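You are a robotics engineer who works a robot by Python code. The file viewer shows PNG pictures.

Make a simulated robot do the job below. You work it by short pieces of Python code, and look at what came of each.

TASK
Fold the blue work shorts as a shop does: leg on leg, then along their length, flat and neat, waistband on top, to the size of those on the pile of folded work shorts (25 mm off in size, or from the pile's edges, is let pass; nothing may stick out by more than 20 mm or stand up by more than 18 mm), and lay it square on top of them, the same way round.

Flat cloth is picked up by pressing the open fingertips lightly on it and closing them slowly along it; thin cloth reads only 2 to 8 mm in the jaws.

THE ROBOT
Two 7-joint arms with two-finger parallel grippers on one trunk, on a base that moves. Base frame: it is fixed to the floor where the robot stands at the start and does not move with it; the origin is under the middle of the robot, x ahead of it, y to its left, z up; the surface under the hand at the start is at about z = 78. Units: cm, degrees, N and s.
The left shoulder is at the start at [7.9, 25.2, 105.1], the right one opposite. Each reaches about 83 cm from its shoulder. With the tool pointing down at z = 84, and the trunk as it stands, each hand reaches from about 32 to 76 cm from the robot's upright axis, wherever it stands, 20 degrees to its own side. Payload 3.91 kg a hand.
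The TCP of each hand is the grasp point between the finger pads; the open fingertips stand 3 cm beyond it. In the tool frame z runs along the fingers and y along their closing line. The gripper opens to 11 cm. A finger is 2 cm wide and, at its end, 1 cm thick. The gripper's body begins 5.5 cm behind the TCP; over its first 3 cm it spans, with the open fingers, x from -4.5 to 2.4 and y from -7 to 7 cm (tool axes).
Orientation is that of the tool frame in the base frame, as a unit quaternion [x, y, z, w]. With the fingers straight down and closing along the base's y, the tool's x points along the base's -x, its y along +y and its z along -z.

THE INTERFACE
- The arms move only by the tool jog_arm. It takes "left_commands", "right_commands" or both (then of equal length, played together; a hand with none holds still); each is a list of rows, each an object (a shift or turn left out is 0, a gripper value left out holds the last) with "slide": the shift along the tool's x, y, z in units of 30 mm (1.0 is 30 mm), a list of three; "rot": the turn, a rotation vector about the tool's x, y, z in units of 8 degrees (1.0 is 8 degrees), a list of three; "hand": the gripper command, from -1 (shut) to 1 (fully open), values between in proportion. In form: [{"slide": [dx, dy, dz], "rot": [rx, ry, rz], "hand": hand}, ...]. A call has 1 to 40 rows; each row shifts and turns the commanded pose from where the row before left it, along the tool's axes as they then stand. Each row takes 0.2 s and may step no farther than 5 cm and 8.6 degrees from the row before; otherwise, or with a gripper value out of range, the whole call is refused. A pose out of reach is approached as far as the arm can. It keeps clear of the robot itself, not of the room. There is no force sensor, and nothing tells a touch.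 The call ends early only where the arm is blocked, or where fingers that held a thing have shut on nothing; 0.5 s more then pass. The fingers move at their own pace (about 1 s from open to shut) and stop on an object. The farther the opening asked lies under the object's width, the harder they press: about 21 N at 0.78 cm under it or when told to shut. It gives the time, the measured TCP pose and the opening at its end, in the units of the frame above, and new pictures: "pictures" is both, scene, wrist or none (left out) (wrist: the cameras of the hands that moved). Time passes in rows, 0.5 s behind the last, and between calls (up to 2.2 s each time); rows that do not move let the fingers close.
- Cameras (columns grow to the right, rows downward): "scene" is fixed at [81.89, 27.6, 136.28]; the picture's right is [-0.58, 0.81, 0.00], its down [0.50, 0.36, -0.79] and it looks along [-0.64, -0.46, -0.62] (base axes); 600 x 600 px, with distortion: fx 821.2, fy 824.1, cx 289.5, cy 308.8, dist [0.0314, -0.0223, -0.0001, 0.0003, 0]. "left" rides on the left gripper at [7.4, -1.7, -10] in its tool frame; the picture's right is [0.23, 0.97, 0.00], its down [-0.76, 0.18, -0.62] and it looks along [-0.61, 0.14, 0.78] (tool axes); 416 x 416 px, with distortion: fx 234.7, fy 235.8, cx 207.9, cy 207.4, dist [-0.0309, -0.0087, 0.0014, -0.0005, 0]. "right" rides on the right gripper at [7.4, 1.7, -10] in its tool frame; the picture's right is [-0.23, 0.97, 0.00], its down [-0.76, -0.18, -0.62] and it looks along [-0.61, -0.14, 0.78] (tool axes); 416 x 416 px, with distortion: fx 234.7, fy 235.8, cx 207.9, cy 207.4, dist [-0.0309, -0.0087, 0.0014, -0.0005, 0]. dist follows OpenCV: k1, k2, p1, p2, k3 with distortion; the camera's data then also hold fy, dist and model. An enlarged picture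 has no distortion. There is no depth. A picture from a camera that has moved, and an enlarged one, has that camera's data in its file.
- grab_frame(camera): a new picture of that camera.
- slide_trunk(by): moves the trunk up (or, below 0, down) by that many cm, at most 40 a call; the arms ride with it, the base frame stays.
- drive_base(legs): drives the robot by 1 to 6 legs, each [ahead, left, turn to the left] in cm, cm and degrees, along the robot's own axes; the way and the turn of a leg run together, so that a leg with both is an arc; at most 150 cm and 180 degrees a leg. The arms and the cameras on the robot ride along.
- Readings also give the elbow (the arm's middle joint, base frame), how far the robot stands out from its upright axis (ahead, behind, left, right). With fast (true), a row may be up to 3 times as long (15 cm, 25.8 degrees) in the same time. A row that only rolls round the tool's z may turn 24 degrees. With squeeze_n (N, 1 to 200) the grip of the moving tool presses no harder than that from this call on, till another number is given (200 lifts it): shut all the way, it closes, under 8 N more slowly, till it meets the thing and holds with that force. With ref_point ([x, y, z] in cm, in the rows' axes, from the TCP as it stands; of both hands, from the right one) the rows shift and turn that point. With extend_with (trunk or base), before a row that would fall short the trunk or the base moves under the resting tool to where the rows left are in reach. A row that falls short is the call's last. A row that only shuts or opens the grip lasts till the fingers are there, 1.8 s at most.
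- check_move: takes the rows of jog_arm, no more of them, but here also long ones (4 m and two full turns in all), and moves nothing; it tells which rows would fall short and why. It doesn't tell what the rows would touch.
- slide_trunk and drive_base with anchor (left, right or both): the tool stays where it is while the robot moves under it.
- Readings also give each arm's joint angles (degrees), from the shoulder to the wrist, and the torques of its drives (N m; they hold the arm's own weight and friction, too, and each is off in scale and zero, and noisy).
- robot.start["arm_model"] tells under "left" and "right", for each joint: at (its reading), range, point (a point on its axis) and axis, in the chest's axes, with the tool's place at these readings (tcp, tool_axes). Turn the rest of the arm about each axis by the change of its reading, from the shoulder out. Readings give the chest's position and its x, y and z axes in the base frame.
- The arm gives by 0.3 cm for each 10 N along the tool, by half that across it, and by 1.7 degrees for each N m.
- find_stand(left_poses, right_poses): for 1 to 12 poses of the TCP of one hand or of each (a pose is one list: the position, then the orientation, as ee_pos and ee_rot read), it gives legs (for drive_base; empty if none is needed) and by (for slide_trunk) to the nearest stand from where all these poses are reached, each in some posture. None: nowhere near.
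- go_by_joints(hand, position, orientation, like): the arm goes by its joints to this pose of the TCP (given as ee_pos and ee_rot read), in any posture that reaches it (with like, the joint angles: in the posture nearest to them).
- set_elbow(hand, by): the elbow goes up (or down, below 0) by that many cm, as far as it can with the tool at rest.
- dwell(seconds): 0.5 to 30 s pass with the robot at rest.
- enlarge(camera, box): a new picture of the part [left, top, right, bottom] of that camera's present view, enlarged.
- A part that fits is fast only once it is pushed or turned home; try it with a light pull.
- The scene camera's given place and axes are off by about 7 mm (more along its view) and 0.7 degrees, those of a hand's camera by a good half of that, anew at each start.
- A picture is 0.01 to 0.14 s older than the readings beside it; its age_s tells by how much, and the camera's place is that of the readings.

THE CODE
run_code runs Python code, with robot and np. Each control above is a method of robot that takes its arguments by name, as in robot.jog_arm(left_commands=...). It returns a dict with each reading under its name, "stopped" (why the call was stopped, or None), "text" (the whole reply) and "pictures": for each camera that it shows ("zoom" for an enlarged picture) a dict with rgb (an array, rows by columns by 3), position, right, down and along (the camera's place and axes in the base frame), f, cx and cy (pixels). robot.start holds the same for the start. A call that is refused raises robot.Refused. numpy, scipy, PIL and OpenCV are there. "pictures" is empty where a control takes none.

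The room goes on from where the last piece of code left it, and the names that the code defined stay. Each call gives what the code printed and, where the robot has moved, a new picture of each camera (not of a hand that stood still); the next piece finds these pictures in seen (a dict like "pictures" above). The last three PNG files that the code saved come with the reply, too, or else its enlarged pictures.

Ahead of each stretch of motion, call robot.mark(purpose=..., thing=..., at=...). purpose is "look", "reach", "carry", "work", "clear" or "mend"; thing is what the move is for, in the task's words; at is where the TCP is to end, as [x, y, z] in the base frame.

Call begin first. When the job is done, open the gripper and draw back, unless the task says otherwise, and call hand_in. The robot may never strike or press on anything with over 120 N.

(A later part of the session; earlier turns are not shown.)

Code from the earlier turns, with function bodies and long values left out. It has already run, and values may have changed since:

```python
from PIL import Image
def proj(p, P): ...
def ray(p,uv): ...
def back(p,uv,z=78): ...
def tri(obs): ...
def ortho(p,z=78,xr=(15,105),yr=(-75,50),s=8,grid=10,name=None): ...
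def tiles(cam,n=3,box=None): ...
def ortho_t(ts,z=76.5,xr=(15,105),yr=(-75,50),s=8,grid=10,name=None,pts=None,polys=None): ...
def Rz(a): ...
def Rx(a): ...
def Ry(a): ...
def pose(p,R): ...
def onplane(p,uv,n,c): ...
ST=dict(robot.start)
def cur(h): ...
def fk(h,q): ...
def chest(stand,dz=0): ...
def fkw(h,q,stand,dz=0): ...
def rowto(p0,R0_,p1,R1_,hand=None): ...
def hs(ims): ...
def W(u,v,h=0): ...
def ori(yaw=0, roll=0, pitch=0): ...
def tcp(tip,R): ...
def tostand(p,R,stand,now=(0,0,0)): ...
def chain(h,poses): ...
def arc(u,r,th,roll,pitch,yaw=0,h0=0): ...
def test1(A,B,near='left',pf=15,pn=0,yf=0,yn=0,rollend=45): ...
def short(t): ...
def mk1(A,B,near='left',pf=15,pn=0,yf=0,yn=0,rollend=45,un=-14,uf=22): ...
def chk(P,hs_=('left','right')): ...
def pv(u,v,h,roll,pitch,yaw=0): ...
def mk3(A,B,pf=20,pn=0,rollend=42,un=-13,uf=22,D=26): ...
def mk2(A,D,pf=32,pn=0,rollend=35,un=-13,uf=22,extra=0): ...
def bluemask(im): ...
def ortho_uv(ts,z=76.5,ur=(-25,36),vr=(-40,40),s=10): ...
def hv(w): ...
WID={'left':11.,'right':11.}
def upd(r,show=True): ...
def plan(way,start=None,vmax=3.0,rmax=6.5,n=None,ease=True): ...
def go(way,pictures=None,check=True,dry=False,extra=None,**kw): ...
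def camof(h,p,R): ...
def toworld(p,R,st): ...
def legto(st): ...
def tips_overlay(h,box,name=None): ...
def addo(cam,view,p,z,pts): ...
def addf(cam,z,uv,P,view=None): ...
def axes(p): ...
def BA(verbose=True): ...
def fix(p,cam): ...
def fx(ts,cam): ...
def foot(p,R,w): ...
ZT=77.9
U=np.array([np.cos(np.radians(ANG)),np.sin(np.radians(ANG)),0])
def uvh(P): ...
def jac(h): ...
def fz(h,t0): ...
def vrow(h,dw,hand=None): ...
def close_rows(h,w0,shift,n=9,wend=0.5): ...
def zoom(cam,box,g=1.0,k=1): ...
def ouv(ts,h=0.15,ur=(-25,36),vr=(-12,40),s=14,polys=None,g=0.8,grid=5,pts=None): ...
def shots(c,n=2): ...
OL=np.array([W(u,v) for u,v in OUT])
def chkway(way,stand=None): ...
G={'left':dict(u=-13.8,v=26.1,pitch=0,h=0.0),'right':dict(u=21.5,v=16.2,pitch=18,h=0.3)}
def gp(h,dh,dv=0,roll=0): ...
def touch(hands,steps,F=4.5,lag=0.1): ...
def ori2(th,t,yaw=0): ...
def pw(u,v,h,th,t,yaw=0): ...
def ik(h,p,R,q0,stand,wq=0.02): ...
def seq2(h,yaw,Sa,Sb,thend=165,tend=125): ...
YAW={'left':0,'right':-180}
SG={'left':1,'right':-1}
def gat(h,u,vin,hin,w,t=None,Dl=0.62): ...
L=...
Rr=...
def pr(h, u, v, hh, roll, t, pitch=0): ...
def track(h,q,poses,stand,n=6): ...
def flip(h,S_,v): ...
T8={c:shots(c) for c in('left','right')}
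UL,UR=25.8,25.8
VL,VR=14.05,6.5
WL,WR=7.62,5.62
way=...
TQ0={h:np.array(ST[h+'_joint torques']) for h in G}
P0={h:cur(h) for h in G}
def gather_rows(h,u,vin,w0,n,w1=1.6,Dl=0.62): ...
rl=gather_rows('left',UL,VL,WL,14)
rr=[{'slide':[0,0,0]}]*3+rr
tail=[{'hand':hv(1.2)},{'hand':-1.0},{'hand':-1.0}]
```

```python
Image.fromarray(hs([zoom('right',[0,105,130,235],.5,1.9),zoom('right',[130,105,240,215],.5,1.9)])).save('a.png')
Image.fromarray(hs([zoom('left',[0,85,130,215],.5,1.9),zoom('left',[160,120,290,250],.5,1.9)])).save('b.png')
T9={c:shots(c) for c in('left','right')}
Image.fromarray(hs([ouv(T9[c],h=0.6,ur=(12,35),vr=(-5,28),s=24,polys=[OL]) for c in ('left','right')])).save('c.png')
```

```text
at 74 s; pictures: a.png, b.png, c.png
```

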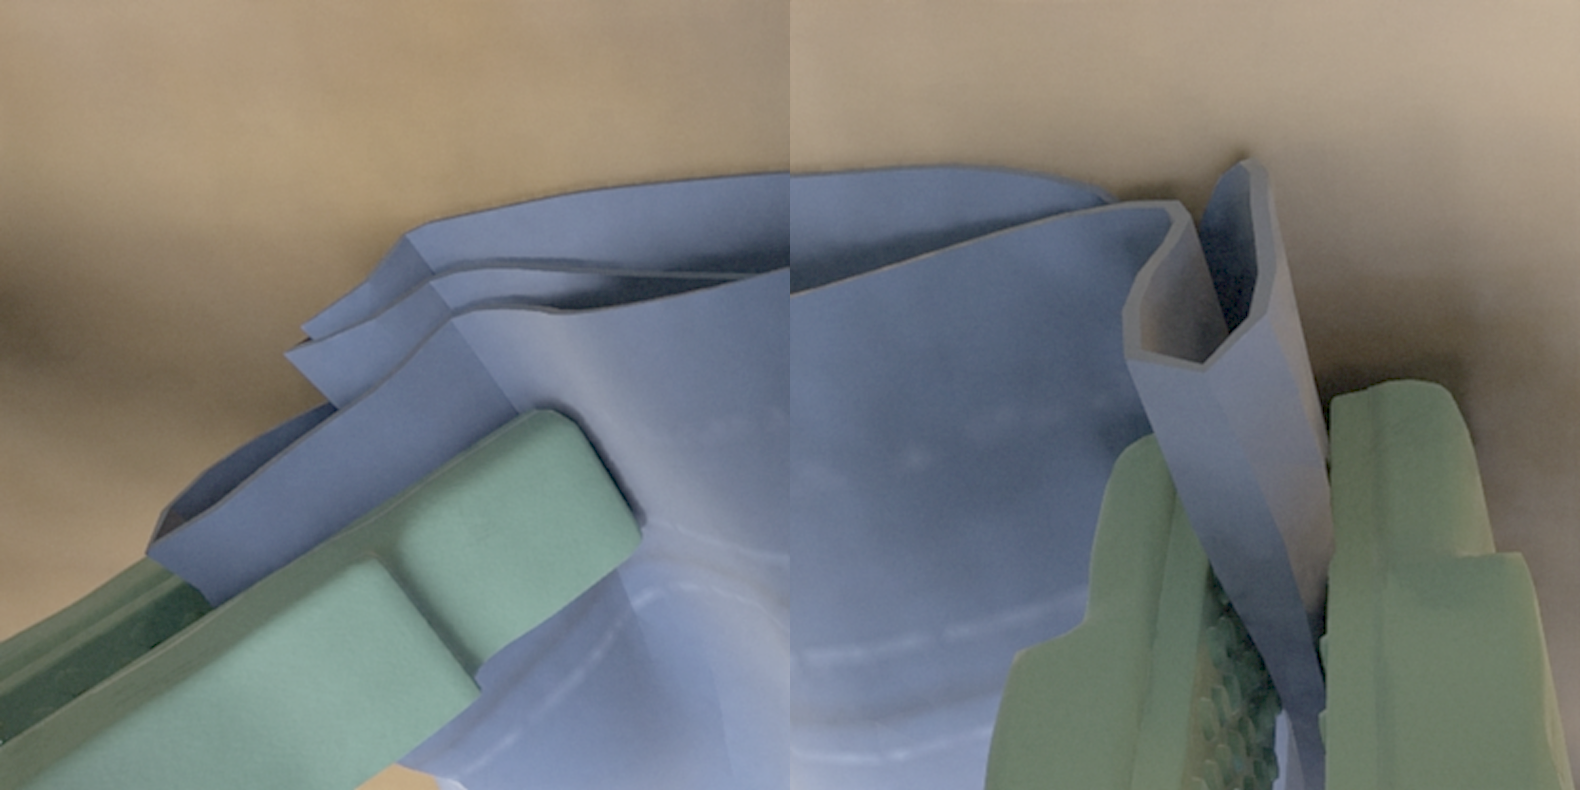

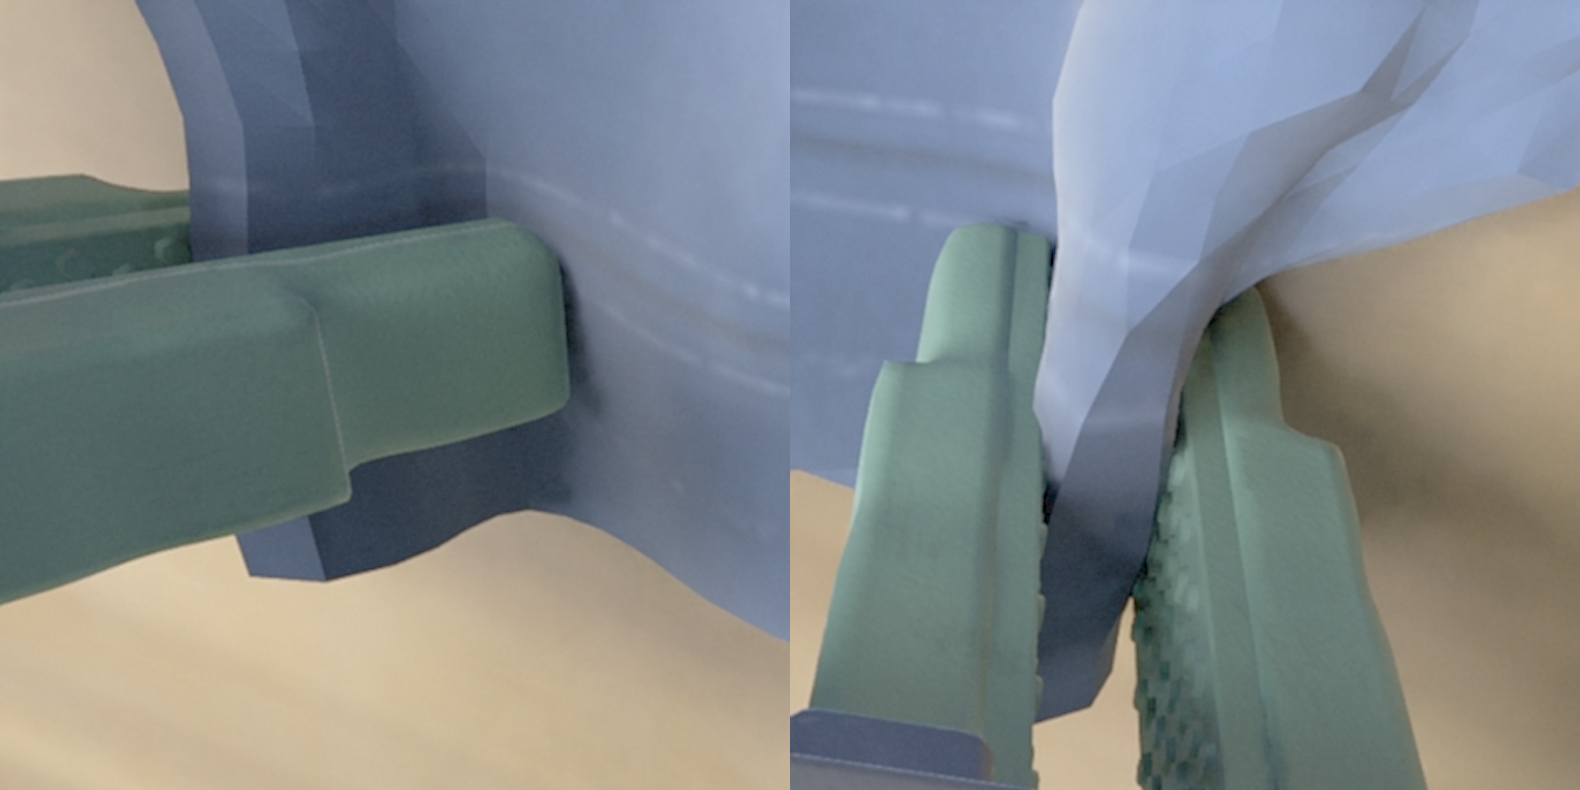

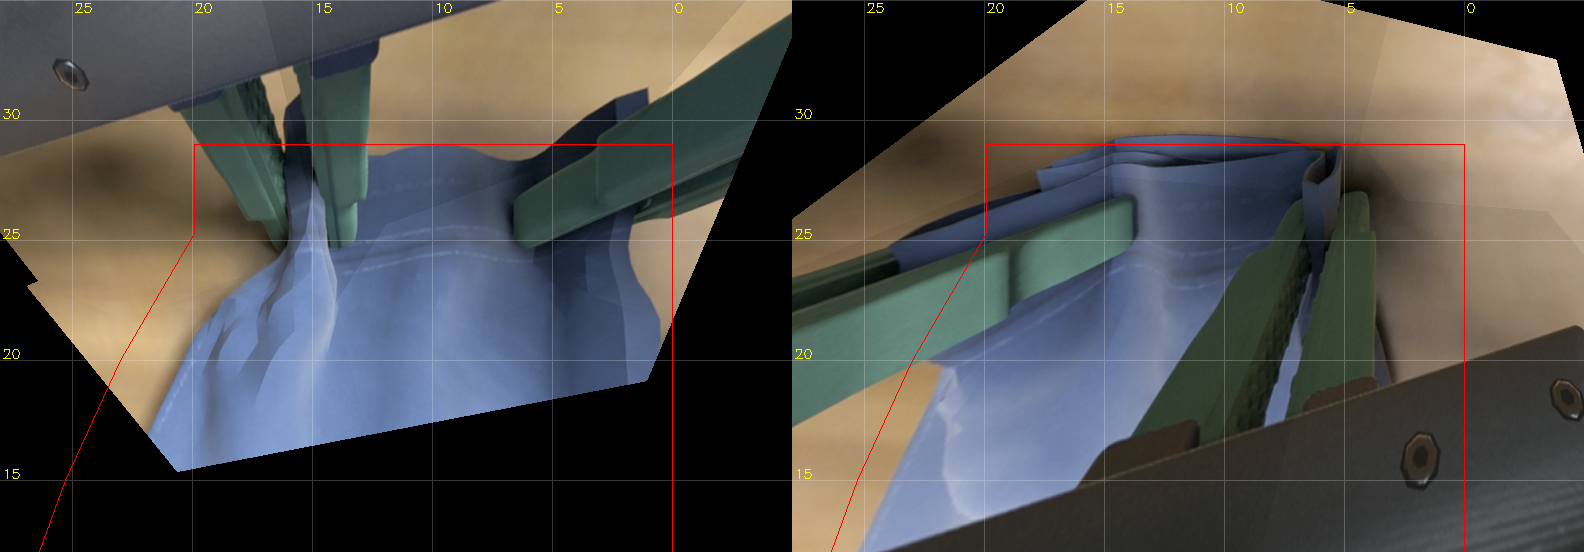

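```python
now=ST['robot x, y, heading']; Sb=(now[0]-24*U[0],now[1]-24*U[1],now[2])
VV={'left':14.5,'right':6.0}
FL=[(25.4,2.5,3,24),(24.6,6.0,12,42),(21.0,13,36,66),(13.7,19.5,68,82)]
FB=[(-17.0,12,120,104),(-21.2,6,148,116),(-22.8,3.2,160,122)]
def fl(h,S_): return [pw(u,VV[h],hh,th,SG[h]*t,YAW[h]) for u,hh,th,t in S_]
PP={}
for h in VV:
    PP[h]=fl(h,FL)+[tostand(*a,Sb,now) for a in fl(h,FB)]
    for q,e,pts in track(h,np.array(ST[h+'_joint angles']),PP[h],now): print(h,q.round(),round(e,2),'elb',pts[3].round(),'wr',pts[5].round())
print(robot.check_move(left_commands=chain('left',PP['left']),right_commands=chain('right',PP['right']))['text'])
def lowest(h,p,R,w):
    hw=max(5.6,w/2+1.6); sy=-1.7 if h=='left' else 1.7
    pts=[[x,y,z] for x in(-2.6,2.6) for y in(-hw,hw) for z in(-5.5,-10.5)]+[[-4.5,y,z] for y in(-2,2) for z in(-5.5,-10)]
    pts+=[[7.4+a,sy+b,-10+c] for a in(-1.2,3) for b in(-2,2) for c in(-3.5,1)]+[[x,y,3] for x in(-1,1) for y in(-w/2-1,w/2+1)]
    P=p+R.apply(np.array(pts)); i=np.argmin(P[:,2]); return round(P[i,2]-ZT,2),pts[i]
for h in VV: print([lowest(h,*a,1.1) for a in fl(h,FL+FB)])
```

```text
left [119.  22. -92.  75. 100. -65.  49.] 0.0 elb [ 50.  41. 103.] wr [ 72.  20. 100.]
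left [113.  34. -84.  87. 102. -51.  42.] 0.0 elb [ 47.  47. 100.] wr [ 68.  25. 100.]
left [ 98.  45. -69. 103. 112. -33.  11.] 0.0 elb [41. 53. 95.] wr [63. 31. 98.]
left [ 81.  46. -49. 114. 123. -34. -30.] 0.0 elb [37. 53. 90.] wr [58. 32. 99.]
left [ 68.  38. -40. 109. 123. -61. -93.] 0.0 elb [35. 50. 84.] wr [58. 32. 93.]
left [  67.   41.  -44.  117.  108.  -63. -111.] 0.0 elb [34. 51. 84.] wr [55. 30. 92.]
left [  66.   43.  -47.  122.   97.  -62. -114.] 0.0 elb [33. 52. 85.] wr [52. 29. 92.]
right [116.  24. -88.  75. -82.  68.  47.] 0.0 elb [ 53. -29. 102.] wr [ 73.  -6. 100.]
right [110.  35. -80.  87. -78.  54.  39.] 0.0 elb [ 50. -35.  99.] wr [ 70. -12. 100.]
right [ 94.  45. -63. 101. -67.  38.   8.] 0.0 elb [ 45. -41.  94.] wr [ 65. -18.  98.]
right [ 78.  46. -44. 113. -56.  39. -32.] 0.0 elb [ 41. -42.  89.] wr [ 60. -20.  99.]
right [ 67.  38. -36. 108. -56.  65. -94.] 0.0 elb [ 39. -39.  84.] wr [ 61. -20.  93.]
right [  64.   41.  -39.  116.  -70.   68. -113.] 0.0 elb [ 37. -40.  84.] wr [ 57. -18.  92.]
right [  63.   43.  -42.  122.  -80.   67. -117.] 0.0 elb [ 36. -41.  84.] wr [ 55. -17.  92.]
every row is in reach
[(np.float64(1.82), [1, 1.55, 3]), (np.float64(4.78), [1, 1.55, 3]), (np.float64(10.13), [2.6, 5.6, -5.5]), (np.float64(10.37), [10.4, 0.30000000000000004, -9]), (np.float64(2.65), [10.4, -3.7, -9]), (np.float64(2.13), [10.4, -3.7, -9]), (np.float64(1.62), [1, -1.55, 3])]
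[(np.float64(1.82), [-1, 1.55, 3]), (np.float64(4.78), [-1, 1.55, 3]), (np.float64(10.13), [-2.6, 5.6, -5.5]), (np.float64(15.03), [-4.5, 2, -5.5]), (np.float64(8.06), [-2.6, -5.6, -5.5]), (np.float64(3.51), [-2.6, -5.6, -5.5]), (np.float64(1.62), [-1, -1.55, 3])]
at 74 s; pictures: scene
```

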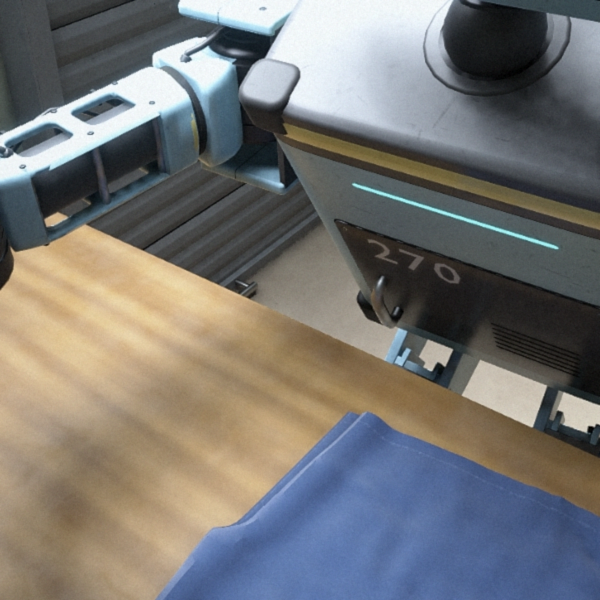

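```python
robot.mark(purpose='work',thing='blue work shorts: fold along their length',at=[float(v) for v in fl('right',FB)[-1][0]])
FL=[(25.5,2.5,3,23),(24.8,6.0,11,40),(21.6,12.5,30,62)]
r=go({h:fl(h,FL) for h in VV},vmax=1.8,rmax=5)
Image.fromarray(hs([zoom('left',[0,0,416,416],.6,1.7),zoom('right',[0,0,416,416],.6,1.7)])).save('a.png')
```

```text
stopped: None t 77.7 base [11.61, 4.68, 2.5] chest [17.93, 4.87, 106.22]
left [68.76 13.38 91.41] tip uvh [21.7  14.46 12.29] w 1.0 q [102.2, 43.3, -72.2, 100.8, 108.8, -36.0, 20.9] tq [25.54, 1.6, 8.12, 1.17, 0.14, 0.68, 0.06] elb [42.11, 52.11, 96.7]
right [69.53 -0.26 91.28] tip uvh [21.72  6.1  12.16] w 0.64 q [98.9, 44.5, -67.7, 100.1, -69.3, 39.6, 16.9] tq [18.39, 1.48, 8.18, 1.04, 0.27, -0.73, 0.01] elb [45.8, -40.31, 95.71]
 err left [ 0.11 -0.03 -0.21] [-0.05  0.35 -0.01]
 err right [ 0.12  0.11 -0.34] [0.14 0.28 0.06]
at 78 s; pictures: scene, right, left, a.png
```

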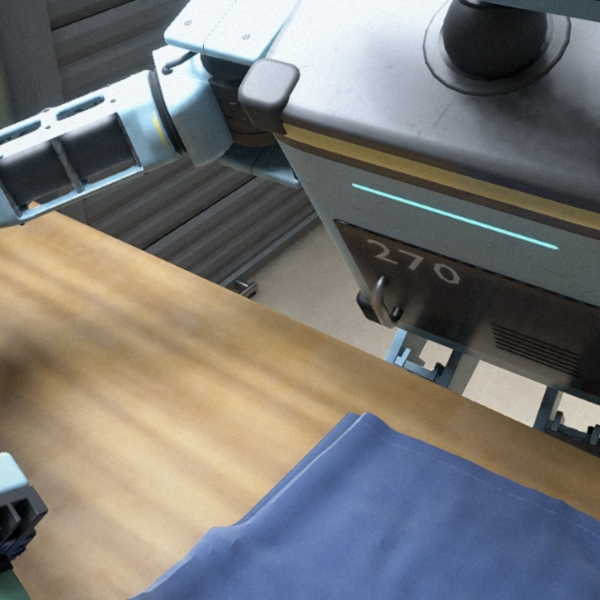

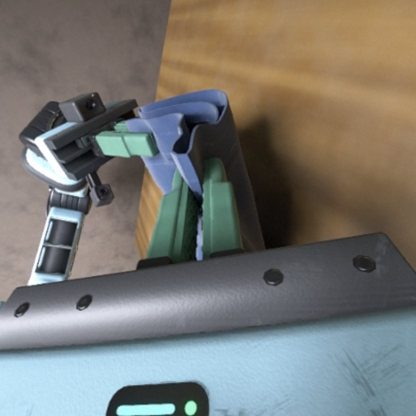

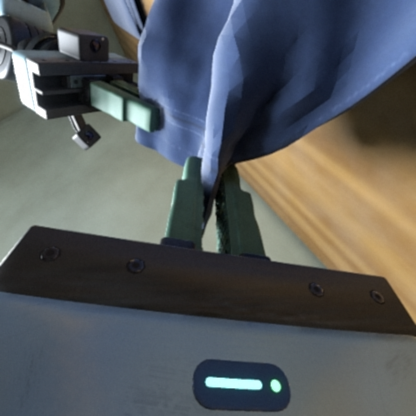

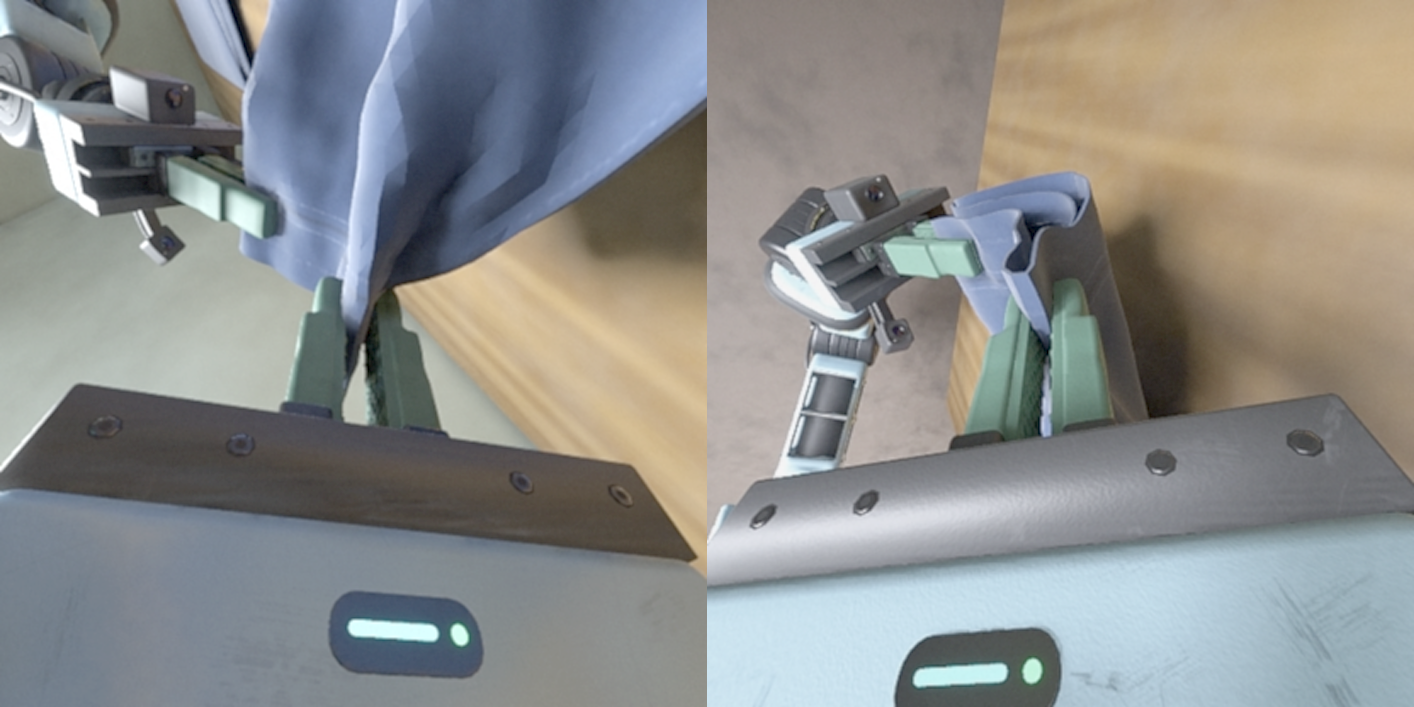

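```python
Image.fromarray(hs([zoom('right',[115,75,245,205],.6,2.2)])).save('a.png')
Image.fromarray(hs([zoom('left',[120,0,416,296],.5,2.2)])).save('b.png')
```

```text
at 78 s; pictures: a.png, b.png
```

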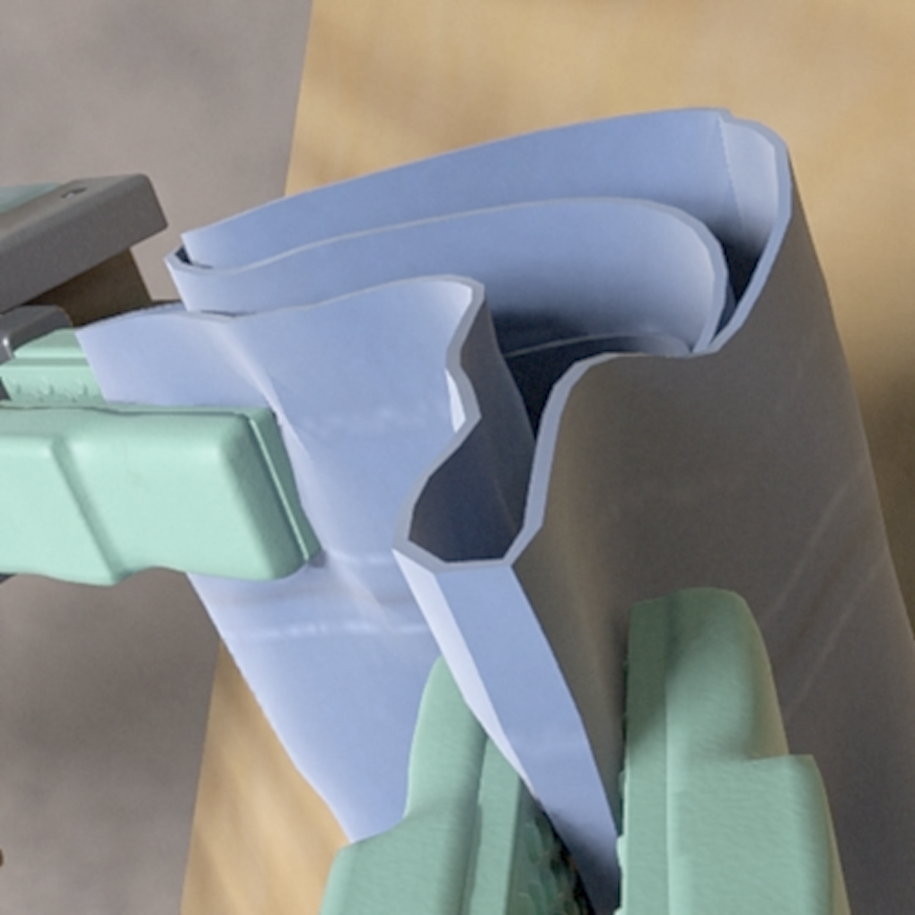

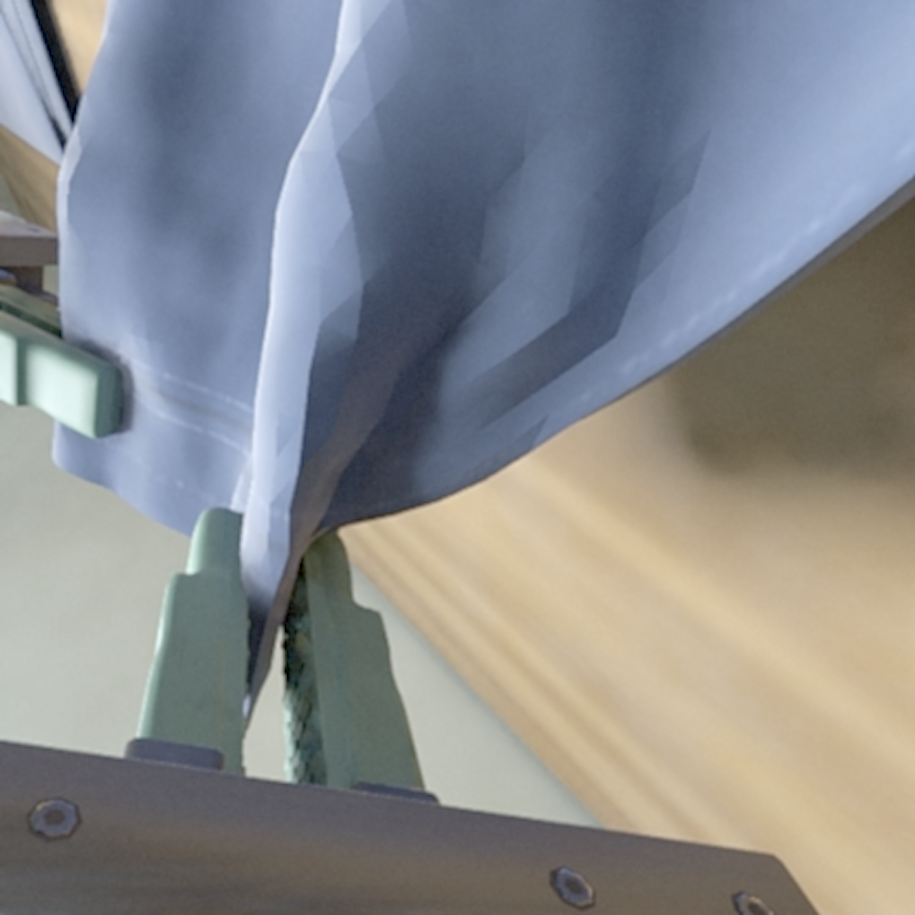

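```python
for tl in [(74,72,64,57),(70,66,60,55)]:
    FA=[(18,16.5,48,tl[0]-4),(13.7,19.5,68,tl[0])]
    FB=[(-17.0,12,125,tl[1]),(-21.2,6,150,tl[2]),(-22.8,3.2,162,tl[3])]
    for h in VV:
        PP[h]=flip(h,FA,VV[h])+[tostand(*a,Sb,now) for a in flip(h,FB,VV[h])]
        for (q,e,pts),a in zip(track(h,np.array(ST[h+'_joint angles']),PP[h],now),PP[h]): print(h,q.round(),round(e,2),'elb',pts[3].round(),'wr',pts[5].round(),lowest(h,*a,1.1)[0])
    print(robot.check_move(left_commands=chain('left',PP['left']),right_commands=chain('right',PP['right']))['text'])
```

```text
left [ 98.  42. -61.  98. 123. -52. -10.] 0.0 elb [42. 51. 95.] wr [ 65.  31. 102.] 13.15
left [ 94.  45. -55. 109. 121. -48. -24.] 0.0 elb [40. 53. 95.] wr [ 60.  31. 103.] 13.43
left [ 78.  49. -51. 122. 109. -44. -78.] 0.0 elb [35. 55. 90.] wr [54. 31. 97.] 5.59
left [ 73.  51. -56. 128.  95. -44. -95.] 0.0 elb [33. 55. 89.] wr [50. 30. 94.] 3.71
left [ 75.  51. -60. 131.  85. -47. -99.] 0.0 elb [34. 55. 89.] wr [48. 28. 93.] 1.7
right [ 96.  42. -58.  97. -56.  56. -12.] 0.0 elb [ 46. -39.  95.] wr [ 68. -19. 102.] 14.07
right [ 92.  46. -52. 108. -57.  52. -26.] 0.0 elb [ 44. -41.  94.] wr [ 63. -19. 103.] 17.11
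right [ 74.  49. -46. 121. -68.  49. -82.] 0.0 elb [ 39. -43.  89.] wr [ 57. -19.  97.] 9.55
right [  69.   52.  -50.  127.  -81.   48. -101.] 0.0 elb [ 36. -44.  88.] wr [ 52. -18.  94.] 4.2
right [  70.   52.  -54.  130.  -91.   51. -105.] 0.0 elb [ 36. -44.  88.] wr [ 51. -17.  93.] 1.7
every row is in reach
left [102.  42. -63.  98. 121. -53.  -6.] 0.0 elb [43. 51. 97.] wr [ 65.  31. 103.] 14.14
left [ 98.  46. -58. 109. 119. -50. -20.] 0.0 elb [41. 53. 96.] wr [ 60.  31. 105.] 14.44
left [ 85.  50. -56. 123. 105. -46. -71.] 0.0 elb [37. 55. 92.] wr [54. 30. 99.] 7.16
left [ 80.  52. -61. 129.  92. -45. -90.] 0.0 elb [35. 56. 91.] wr [50. 29. 95.] 4.4
left [ 80.  52. -65. 131.  84. -47. -96.] 0.0 elb [35. 55. 90.] wr [48. 28. 94.] 1.74
right [100.  42. -60.  97. -59.  57.  -9.] 0.0 elb [ 46. -39.  96.] wr [ 67. -18. 103.] 14.77
right [ 96.  46. -55. 108. -59.  54. -23.] 0.0 elb [ 44. -41.  95.] wr [ 63. -19. 105.] 17.78
right [ 81.  50. -51. 122. -72.  50. -75.] 0.0 elb [ 40. -44.  91.] wr [ 56. -19.  99.] 10.44
right [ 75.  53. -55. 128. -84.  49. -96.] 0.0 elb [ 38. -45.  90.] wr [ 52. -18.  95.] 4.4
right [  75.   53.  -58.  131.  -92.   50. -103.] 0.0 elb [ 38. -44.  90.] wr [ 51. -17.  94.] 1.74
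every row is in reach
at 78 s; pictures: scene
```

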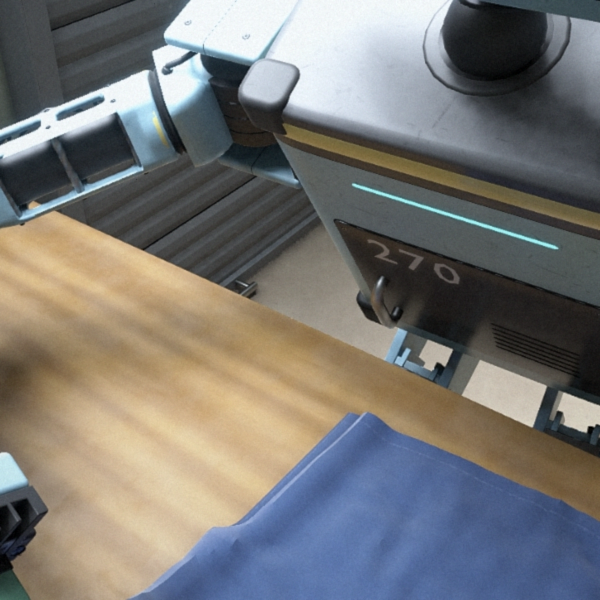

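```python
FA=[(18,16,48,69),(13.7,18.8,70,73)]
r=go({h:flip(h,FA,VV[h]) for h in VV},vmax=2.0,rmax=5.5)
if r and r['stopped'] is None and ST['left_width']>0.85:
    x,y,hd=ST['robot x, y, heading']
    r=upd(robot.drive_base(legs=[legto((x-23*U[0],y-23*U[1],hd))]))
    Image.fromarray(hs([zoom('left',[0,0,416,416],.6,1.7),zoom('right',[0,0,416,416],.6,1.7)])).save('a.png')
```

```text
stopped: None t 80.5 base [11.61, 4.68, 2.5] chest [17.93, 4.88, 106.22]
left [61.46 13.23 97.56] tip uvh [13.7  14.5  18.78] w 0.96 q [94.0, 44.8, -55.7, 108.8, 120.2, -48.9, -25.7] tq [22.55, 2.85, 8.01, 1.12, 0.33, 0.47, -0.12] elb [40.31, 53.0, 94.4]
right [62.21 -1.01 97.64] tip uvh [13.66  5.97 18.86] w 0.64 q [92.5, 46.6, -53.2, 108.3, -57.5, 51.7, -28.1] tq [16.76, 3.16, 7.85, 1.05, 0.49, -0.64, -0.03] elb [44.1, -41.61, 94.19]
 err left [ 0.01 -0.01 -0.02] [ 0.13 -0.06 -0.08]
 err right [-0.03 -0.03  0.06] [-0.11 -0.11  0.2 ]
stopped: None t 82.7 base [-11.23, 2.94, 3.1] chest [-5.04, 3.5, 106.21]
left [38.51 11.82 97.6 ] tip uvh [-9.29 14.35 18.82] w 0.96 q [94.1, 44.7, -55.7, 108.7, 120.2, -48.9, -25.5] tq [24.18, 3.79, 7.77, 2.32, 0.27, 0.64, -0.1] elb [17.3, 51.5, 94.4]
right [39.26 -2.31 97.63] tip uvh [-9.32  5.94 18.85] w 0.64 q [92.4, 46.5, -53.2, 108.2, -57.4, 51.7, -28.0] tq [16.95, 2.43, 8.0, 1.45, 0.6, -0.63, -0.01] elb [21.19, -42.91, 94.21]
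at 83 s; pictures: scene, right, left, a.png
```

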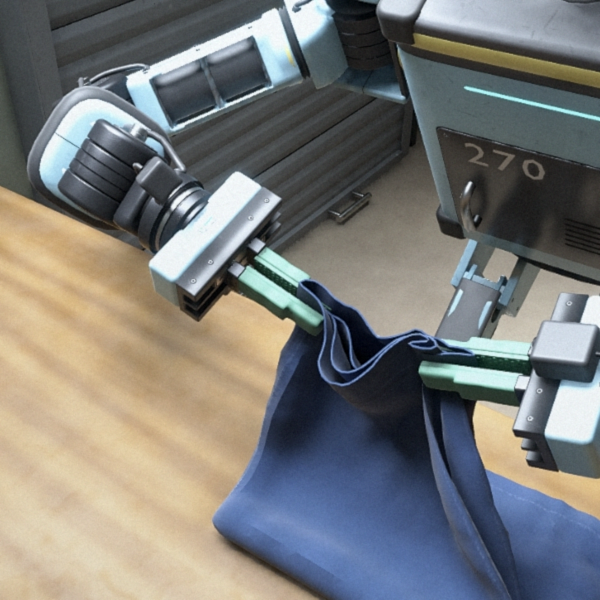

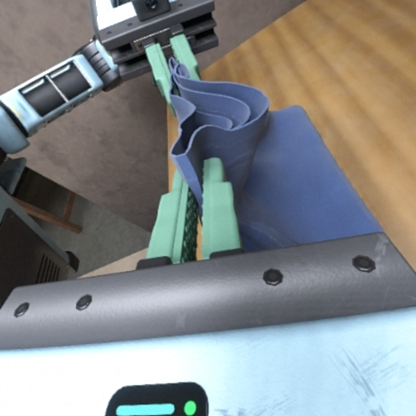

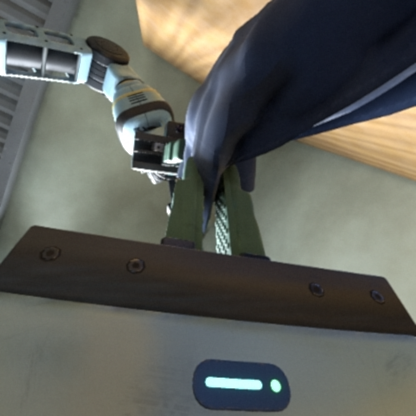

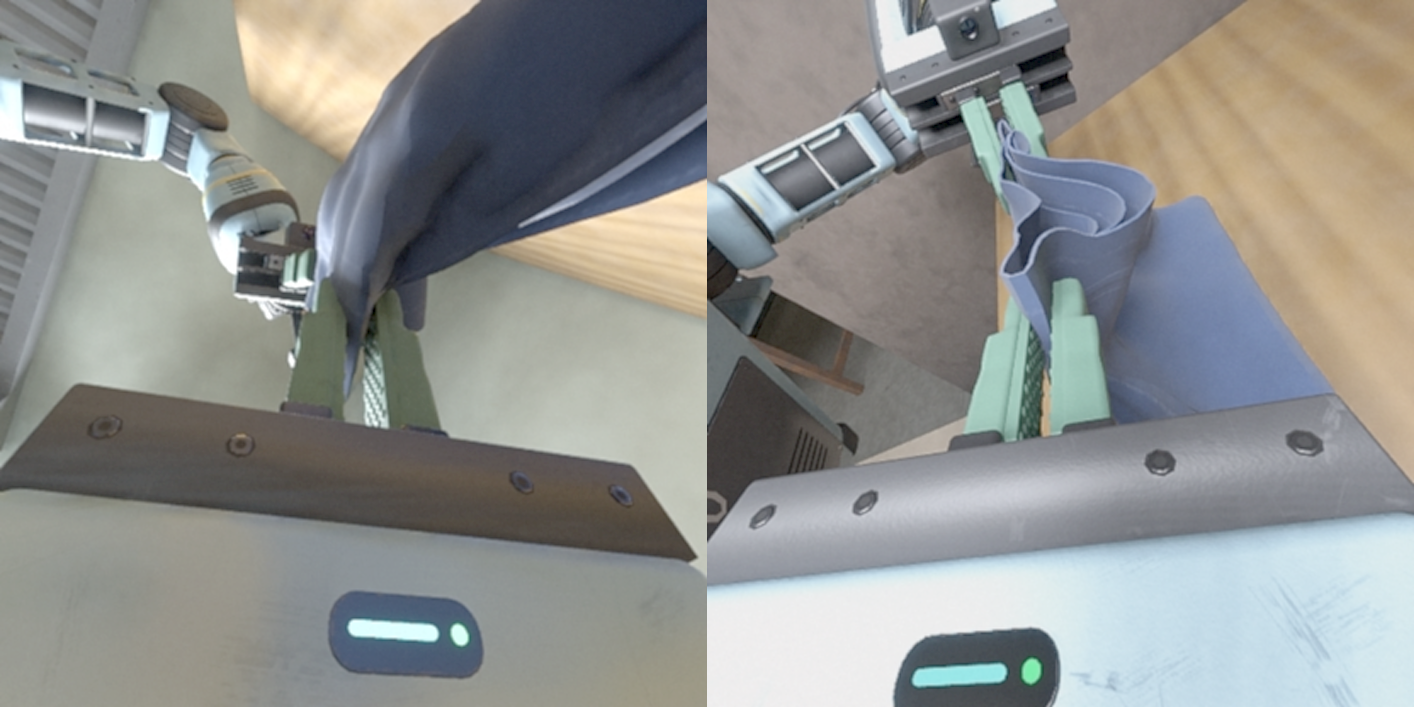

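```python
Image.fromarray(zoom('scene',[280,230,500,450],.55,1.7)).save('a.png')
Image.fromarray(zoom('scene',[200,250,600,600],.5,1.6)).save('b.png')
T10={c:shots(c) for c in('scene','right')}
Image.fromarray(hs([ouv(T10[c],h=0.8,ur=(-28,15),vr=(-8,36),s=16,polys=[OL]) for c in T10])).save('c.png')
```

```text
at 83 s; pictures: a.png, b.png, c.png
```

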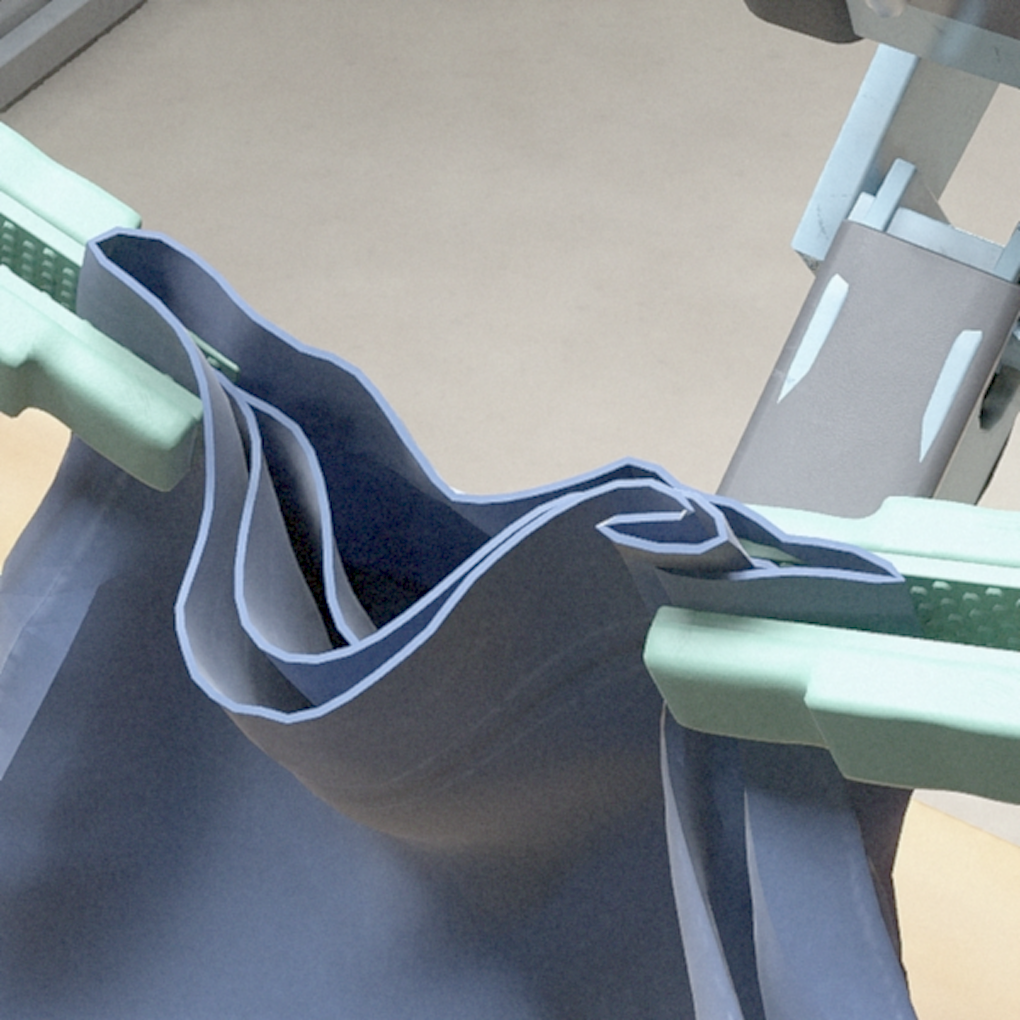

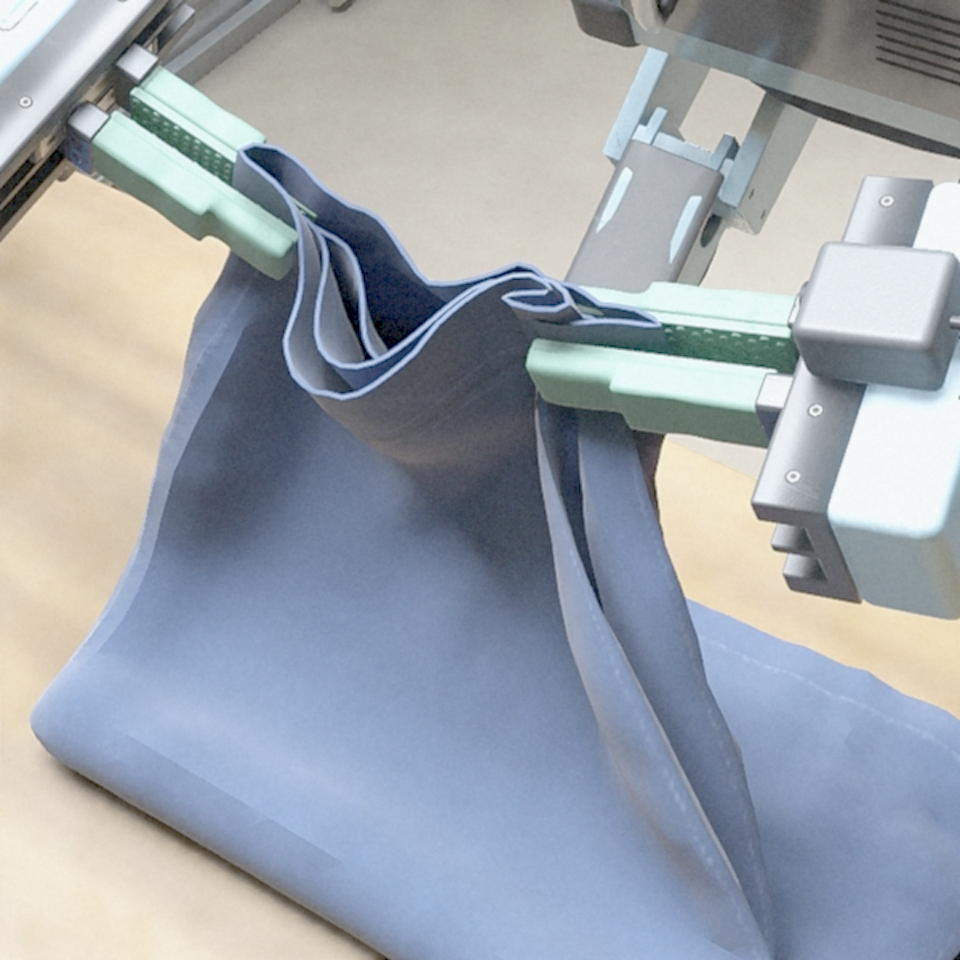

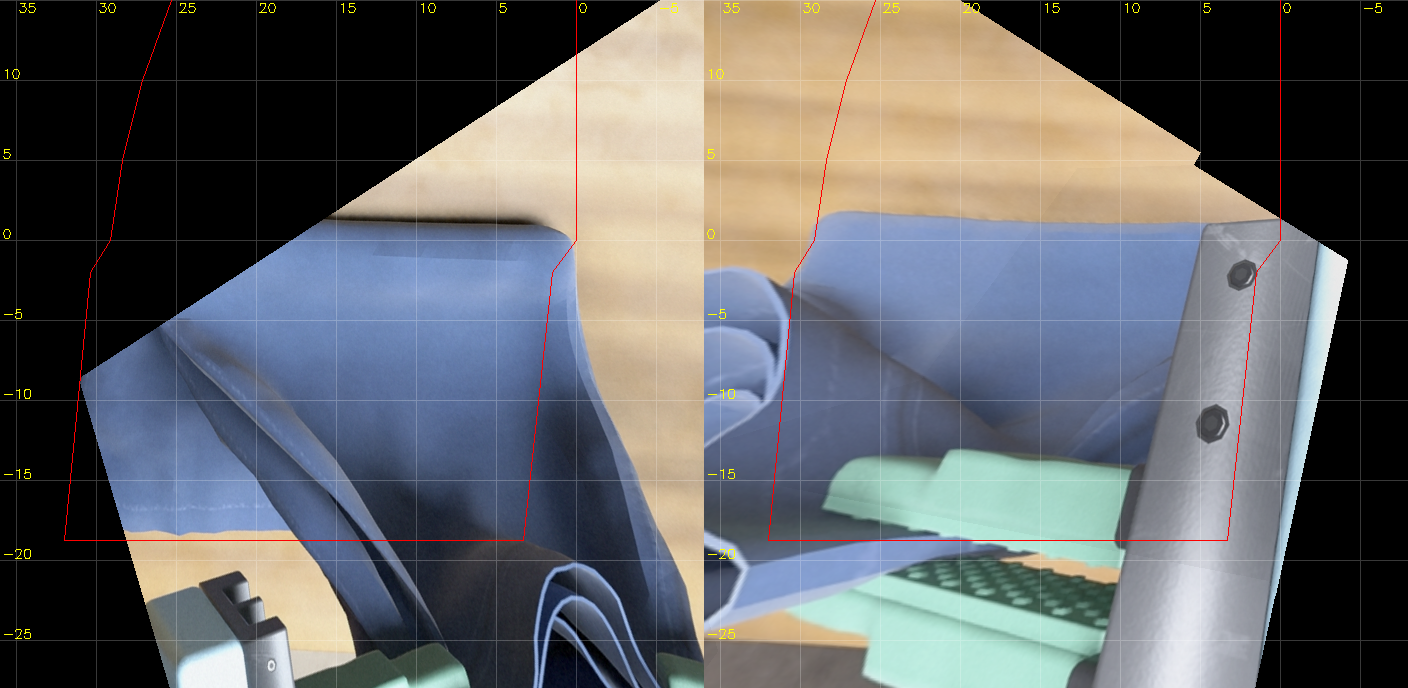

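```python
FB=[(-15.3,13.6,112,70),(-19.8,7.6,144,63),(-22.2,3.8,162,57)]
way={h:flip(h,FB,VV[h]) for h in VV}
for h in VV: print([lowest(h,*a,1.1)[0] for a in way[h]], [pts[3].round() for q,e,pts in track(h,np.array(ST[h+'_joint angles']),way[h],ST['robot x, y, heading'])])
r=go(way,vmax=1.8,rmax=5.5)
Image.fromarray(zoom('scene',[200,250,600,600],.5,1.6)).save('a.png')
Image.fromarray(hs([zoom('left',[0,0,330,330],.6,1.7),zoom('right',[60,0,390,330],.6,1.7)])).save('b.png')
T10={c:shots(c) for c in('scene',)}
Image.fromarray(hs([ouv(T10[c],h=0.8,ur=(-32,10),vr=(-8,36),s=18,polys=[OL]) for c in T10])).save('c.png')
```

```text
[np.float64(7.34), np.float64(4.93), np.float64(2.3)] [array([13., 53., 91.]), array([11., 54., 90.]), array([11., 54., 90.])]
[np.float64(11.88), np.float64(5.96), np.float64(2.3)] [array([ 18., -45.,  91.]), array([ 15., -46.,  90.]), array([ 15., -46.,  90.])]
stopped: None t 87.9 base [-11.28, 2.94, 3.1] chest [-5.06, 3.48, 106.26]
left [25.64 10.87 83.32] tip uvh [-22.2   14.45   3.79] w 0.94 q [75.6, 51.3, -60.6, 131.7, 85.3, -47.2, -98.7] tq [16.6, 5.4, 6.3, 2.51, 0.13, 0.46, -0.05] elb [10.61, 53.91, 89.42]
right [26.35 -2.61 83.27] tip uvh [-22.22   5.99   3.74] w 0.64 q [71.7, 53.7, -55.8, 131.8, -91.1, 49.1, -103.4] tq [11.1, 5.29, 6.12, 2.49, 0.25, -0.62, -0.02] elb [14.1, -46.11, 89.29]
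 err left [ 0.01 -0.04 -0.01] [-0.18  0.21 -0.13]
 err right [-0.02 -0.01 -0.06] [ 0.02  0.07 -0.03]
at 88 s; pictures: scene, right, left, a.png, b.png, c.png
```

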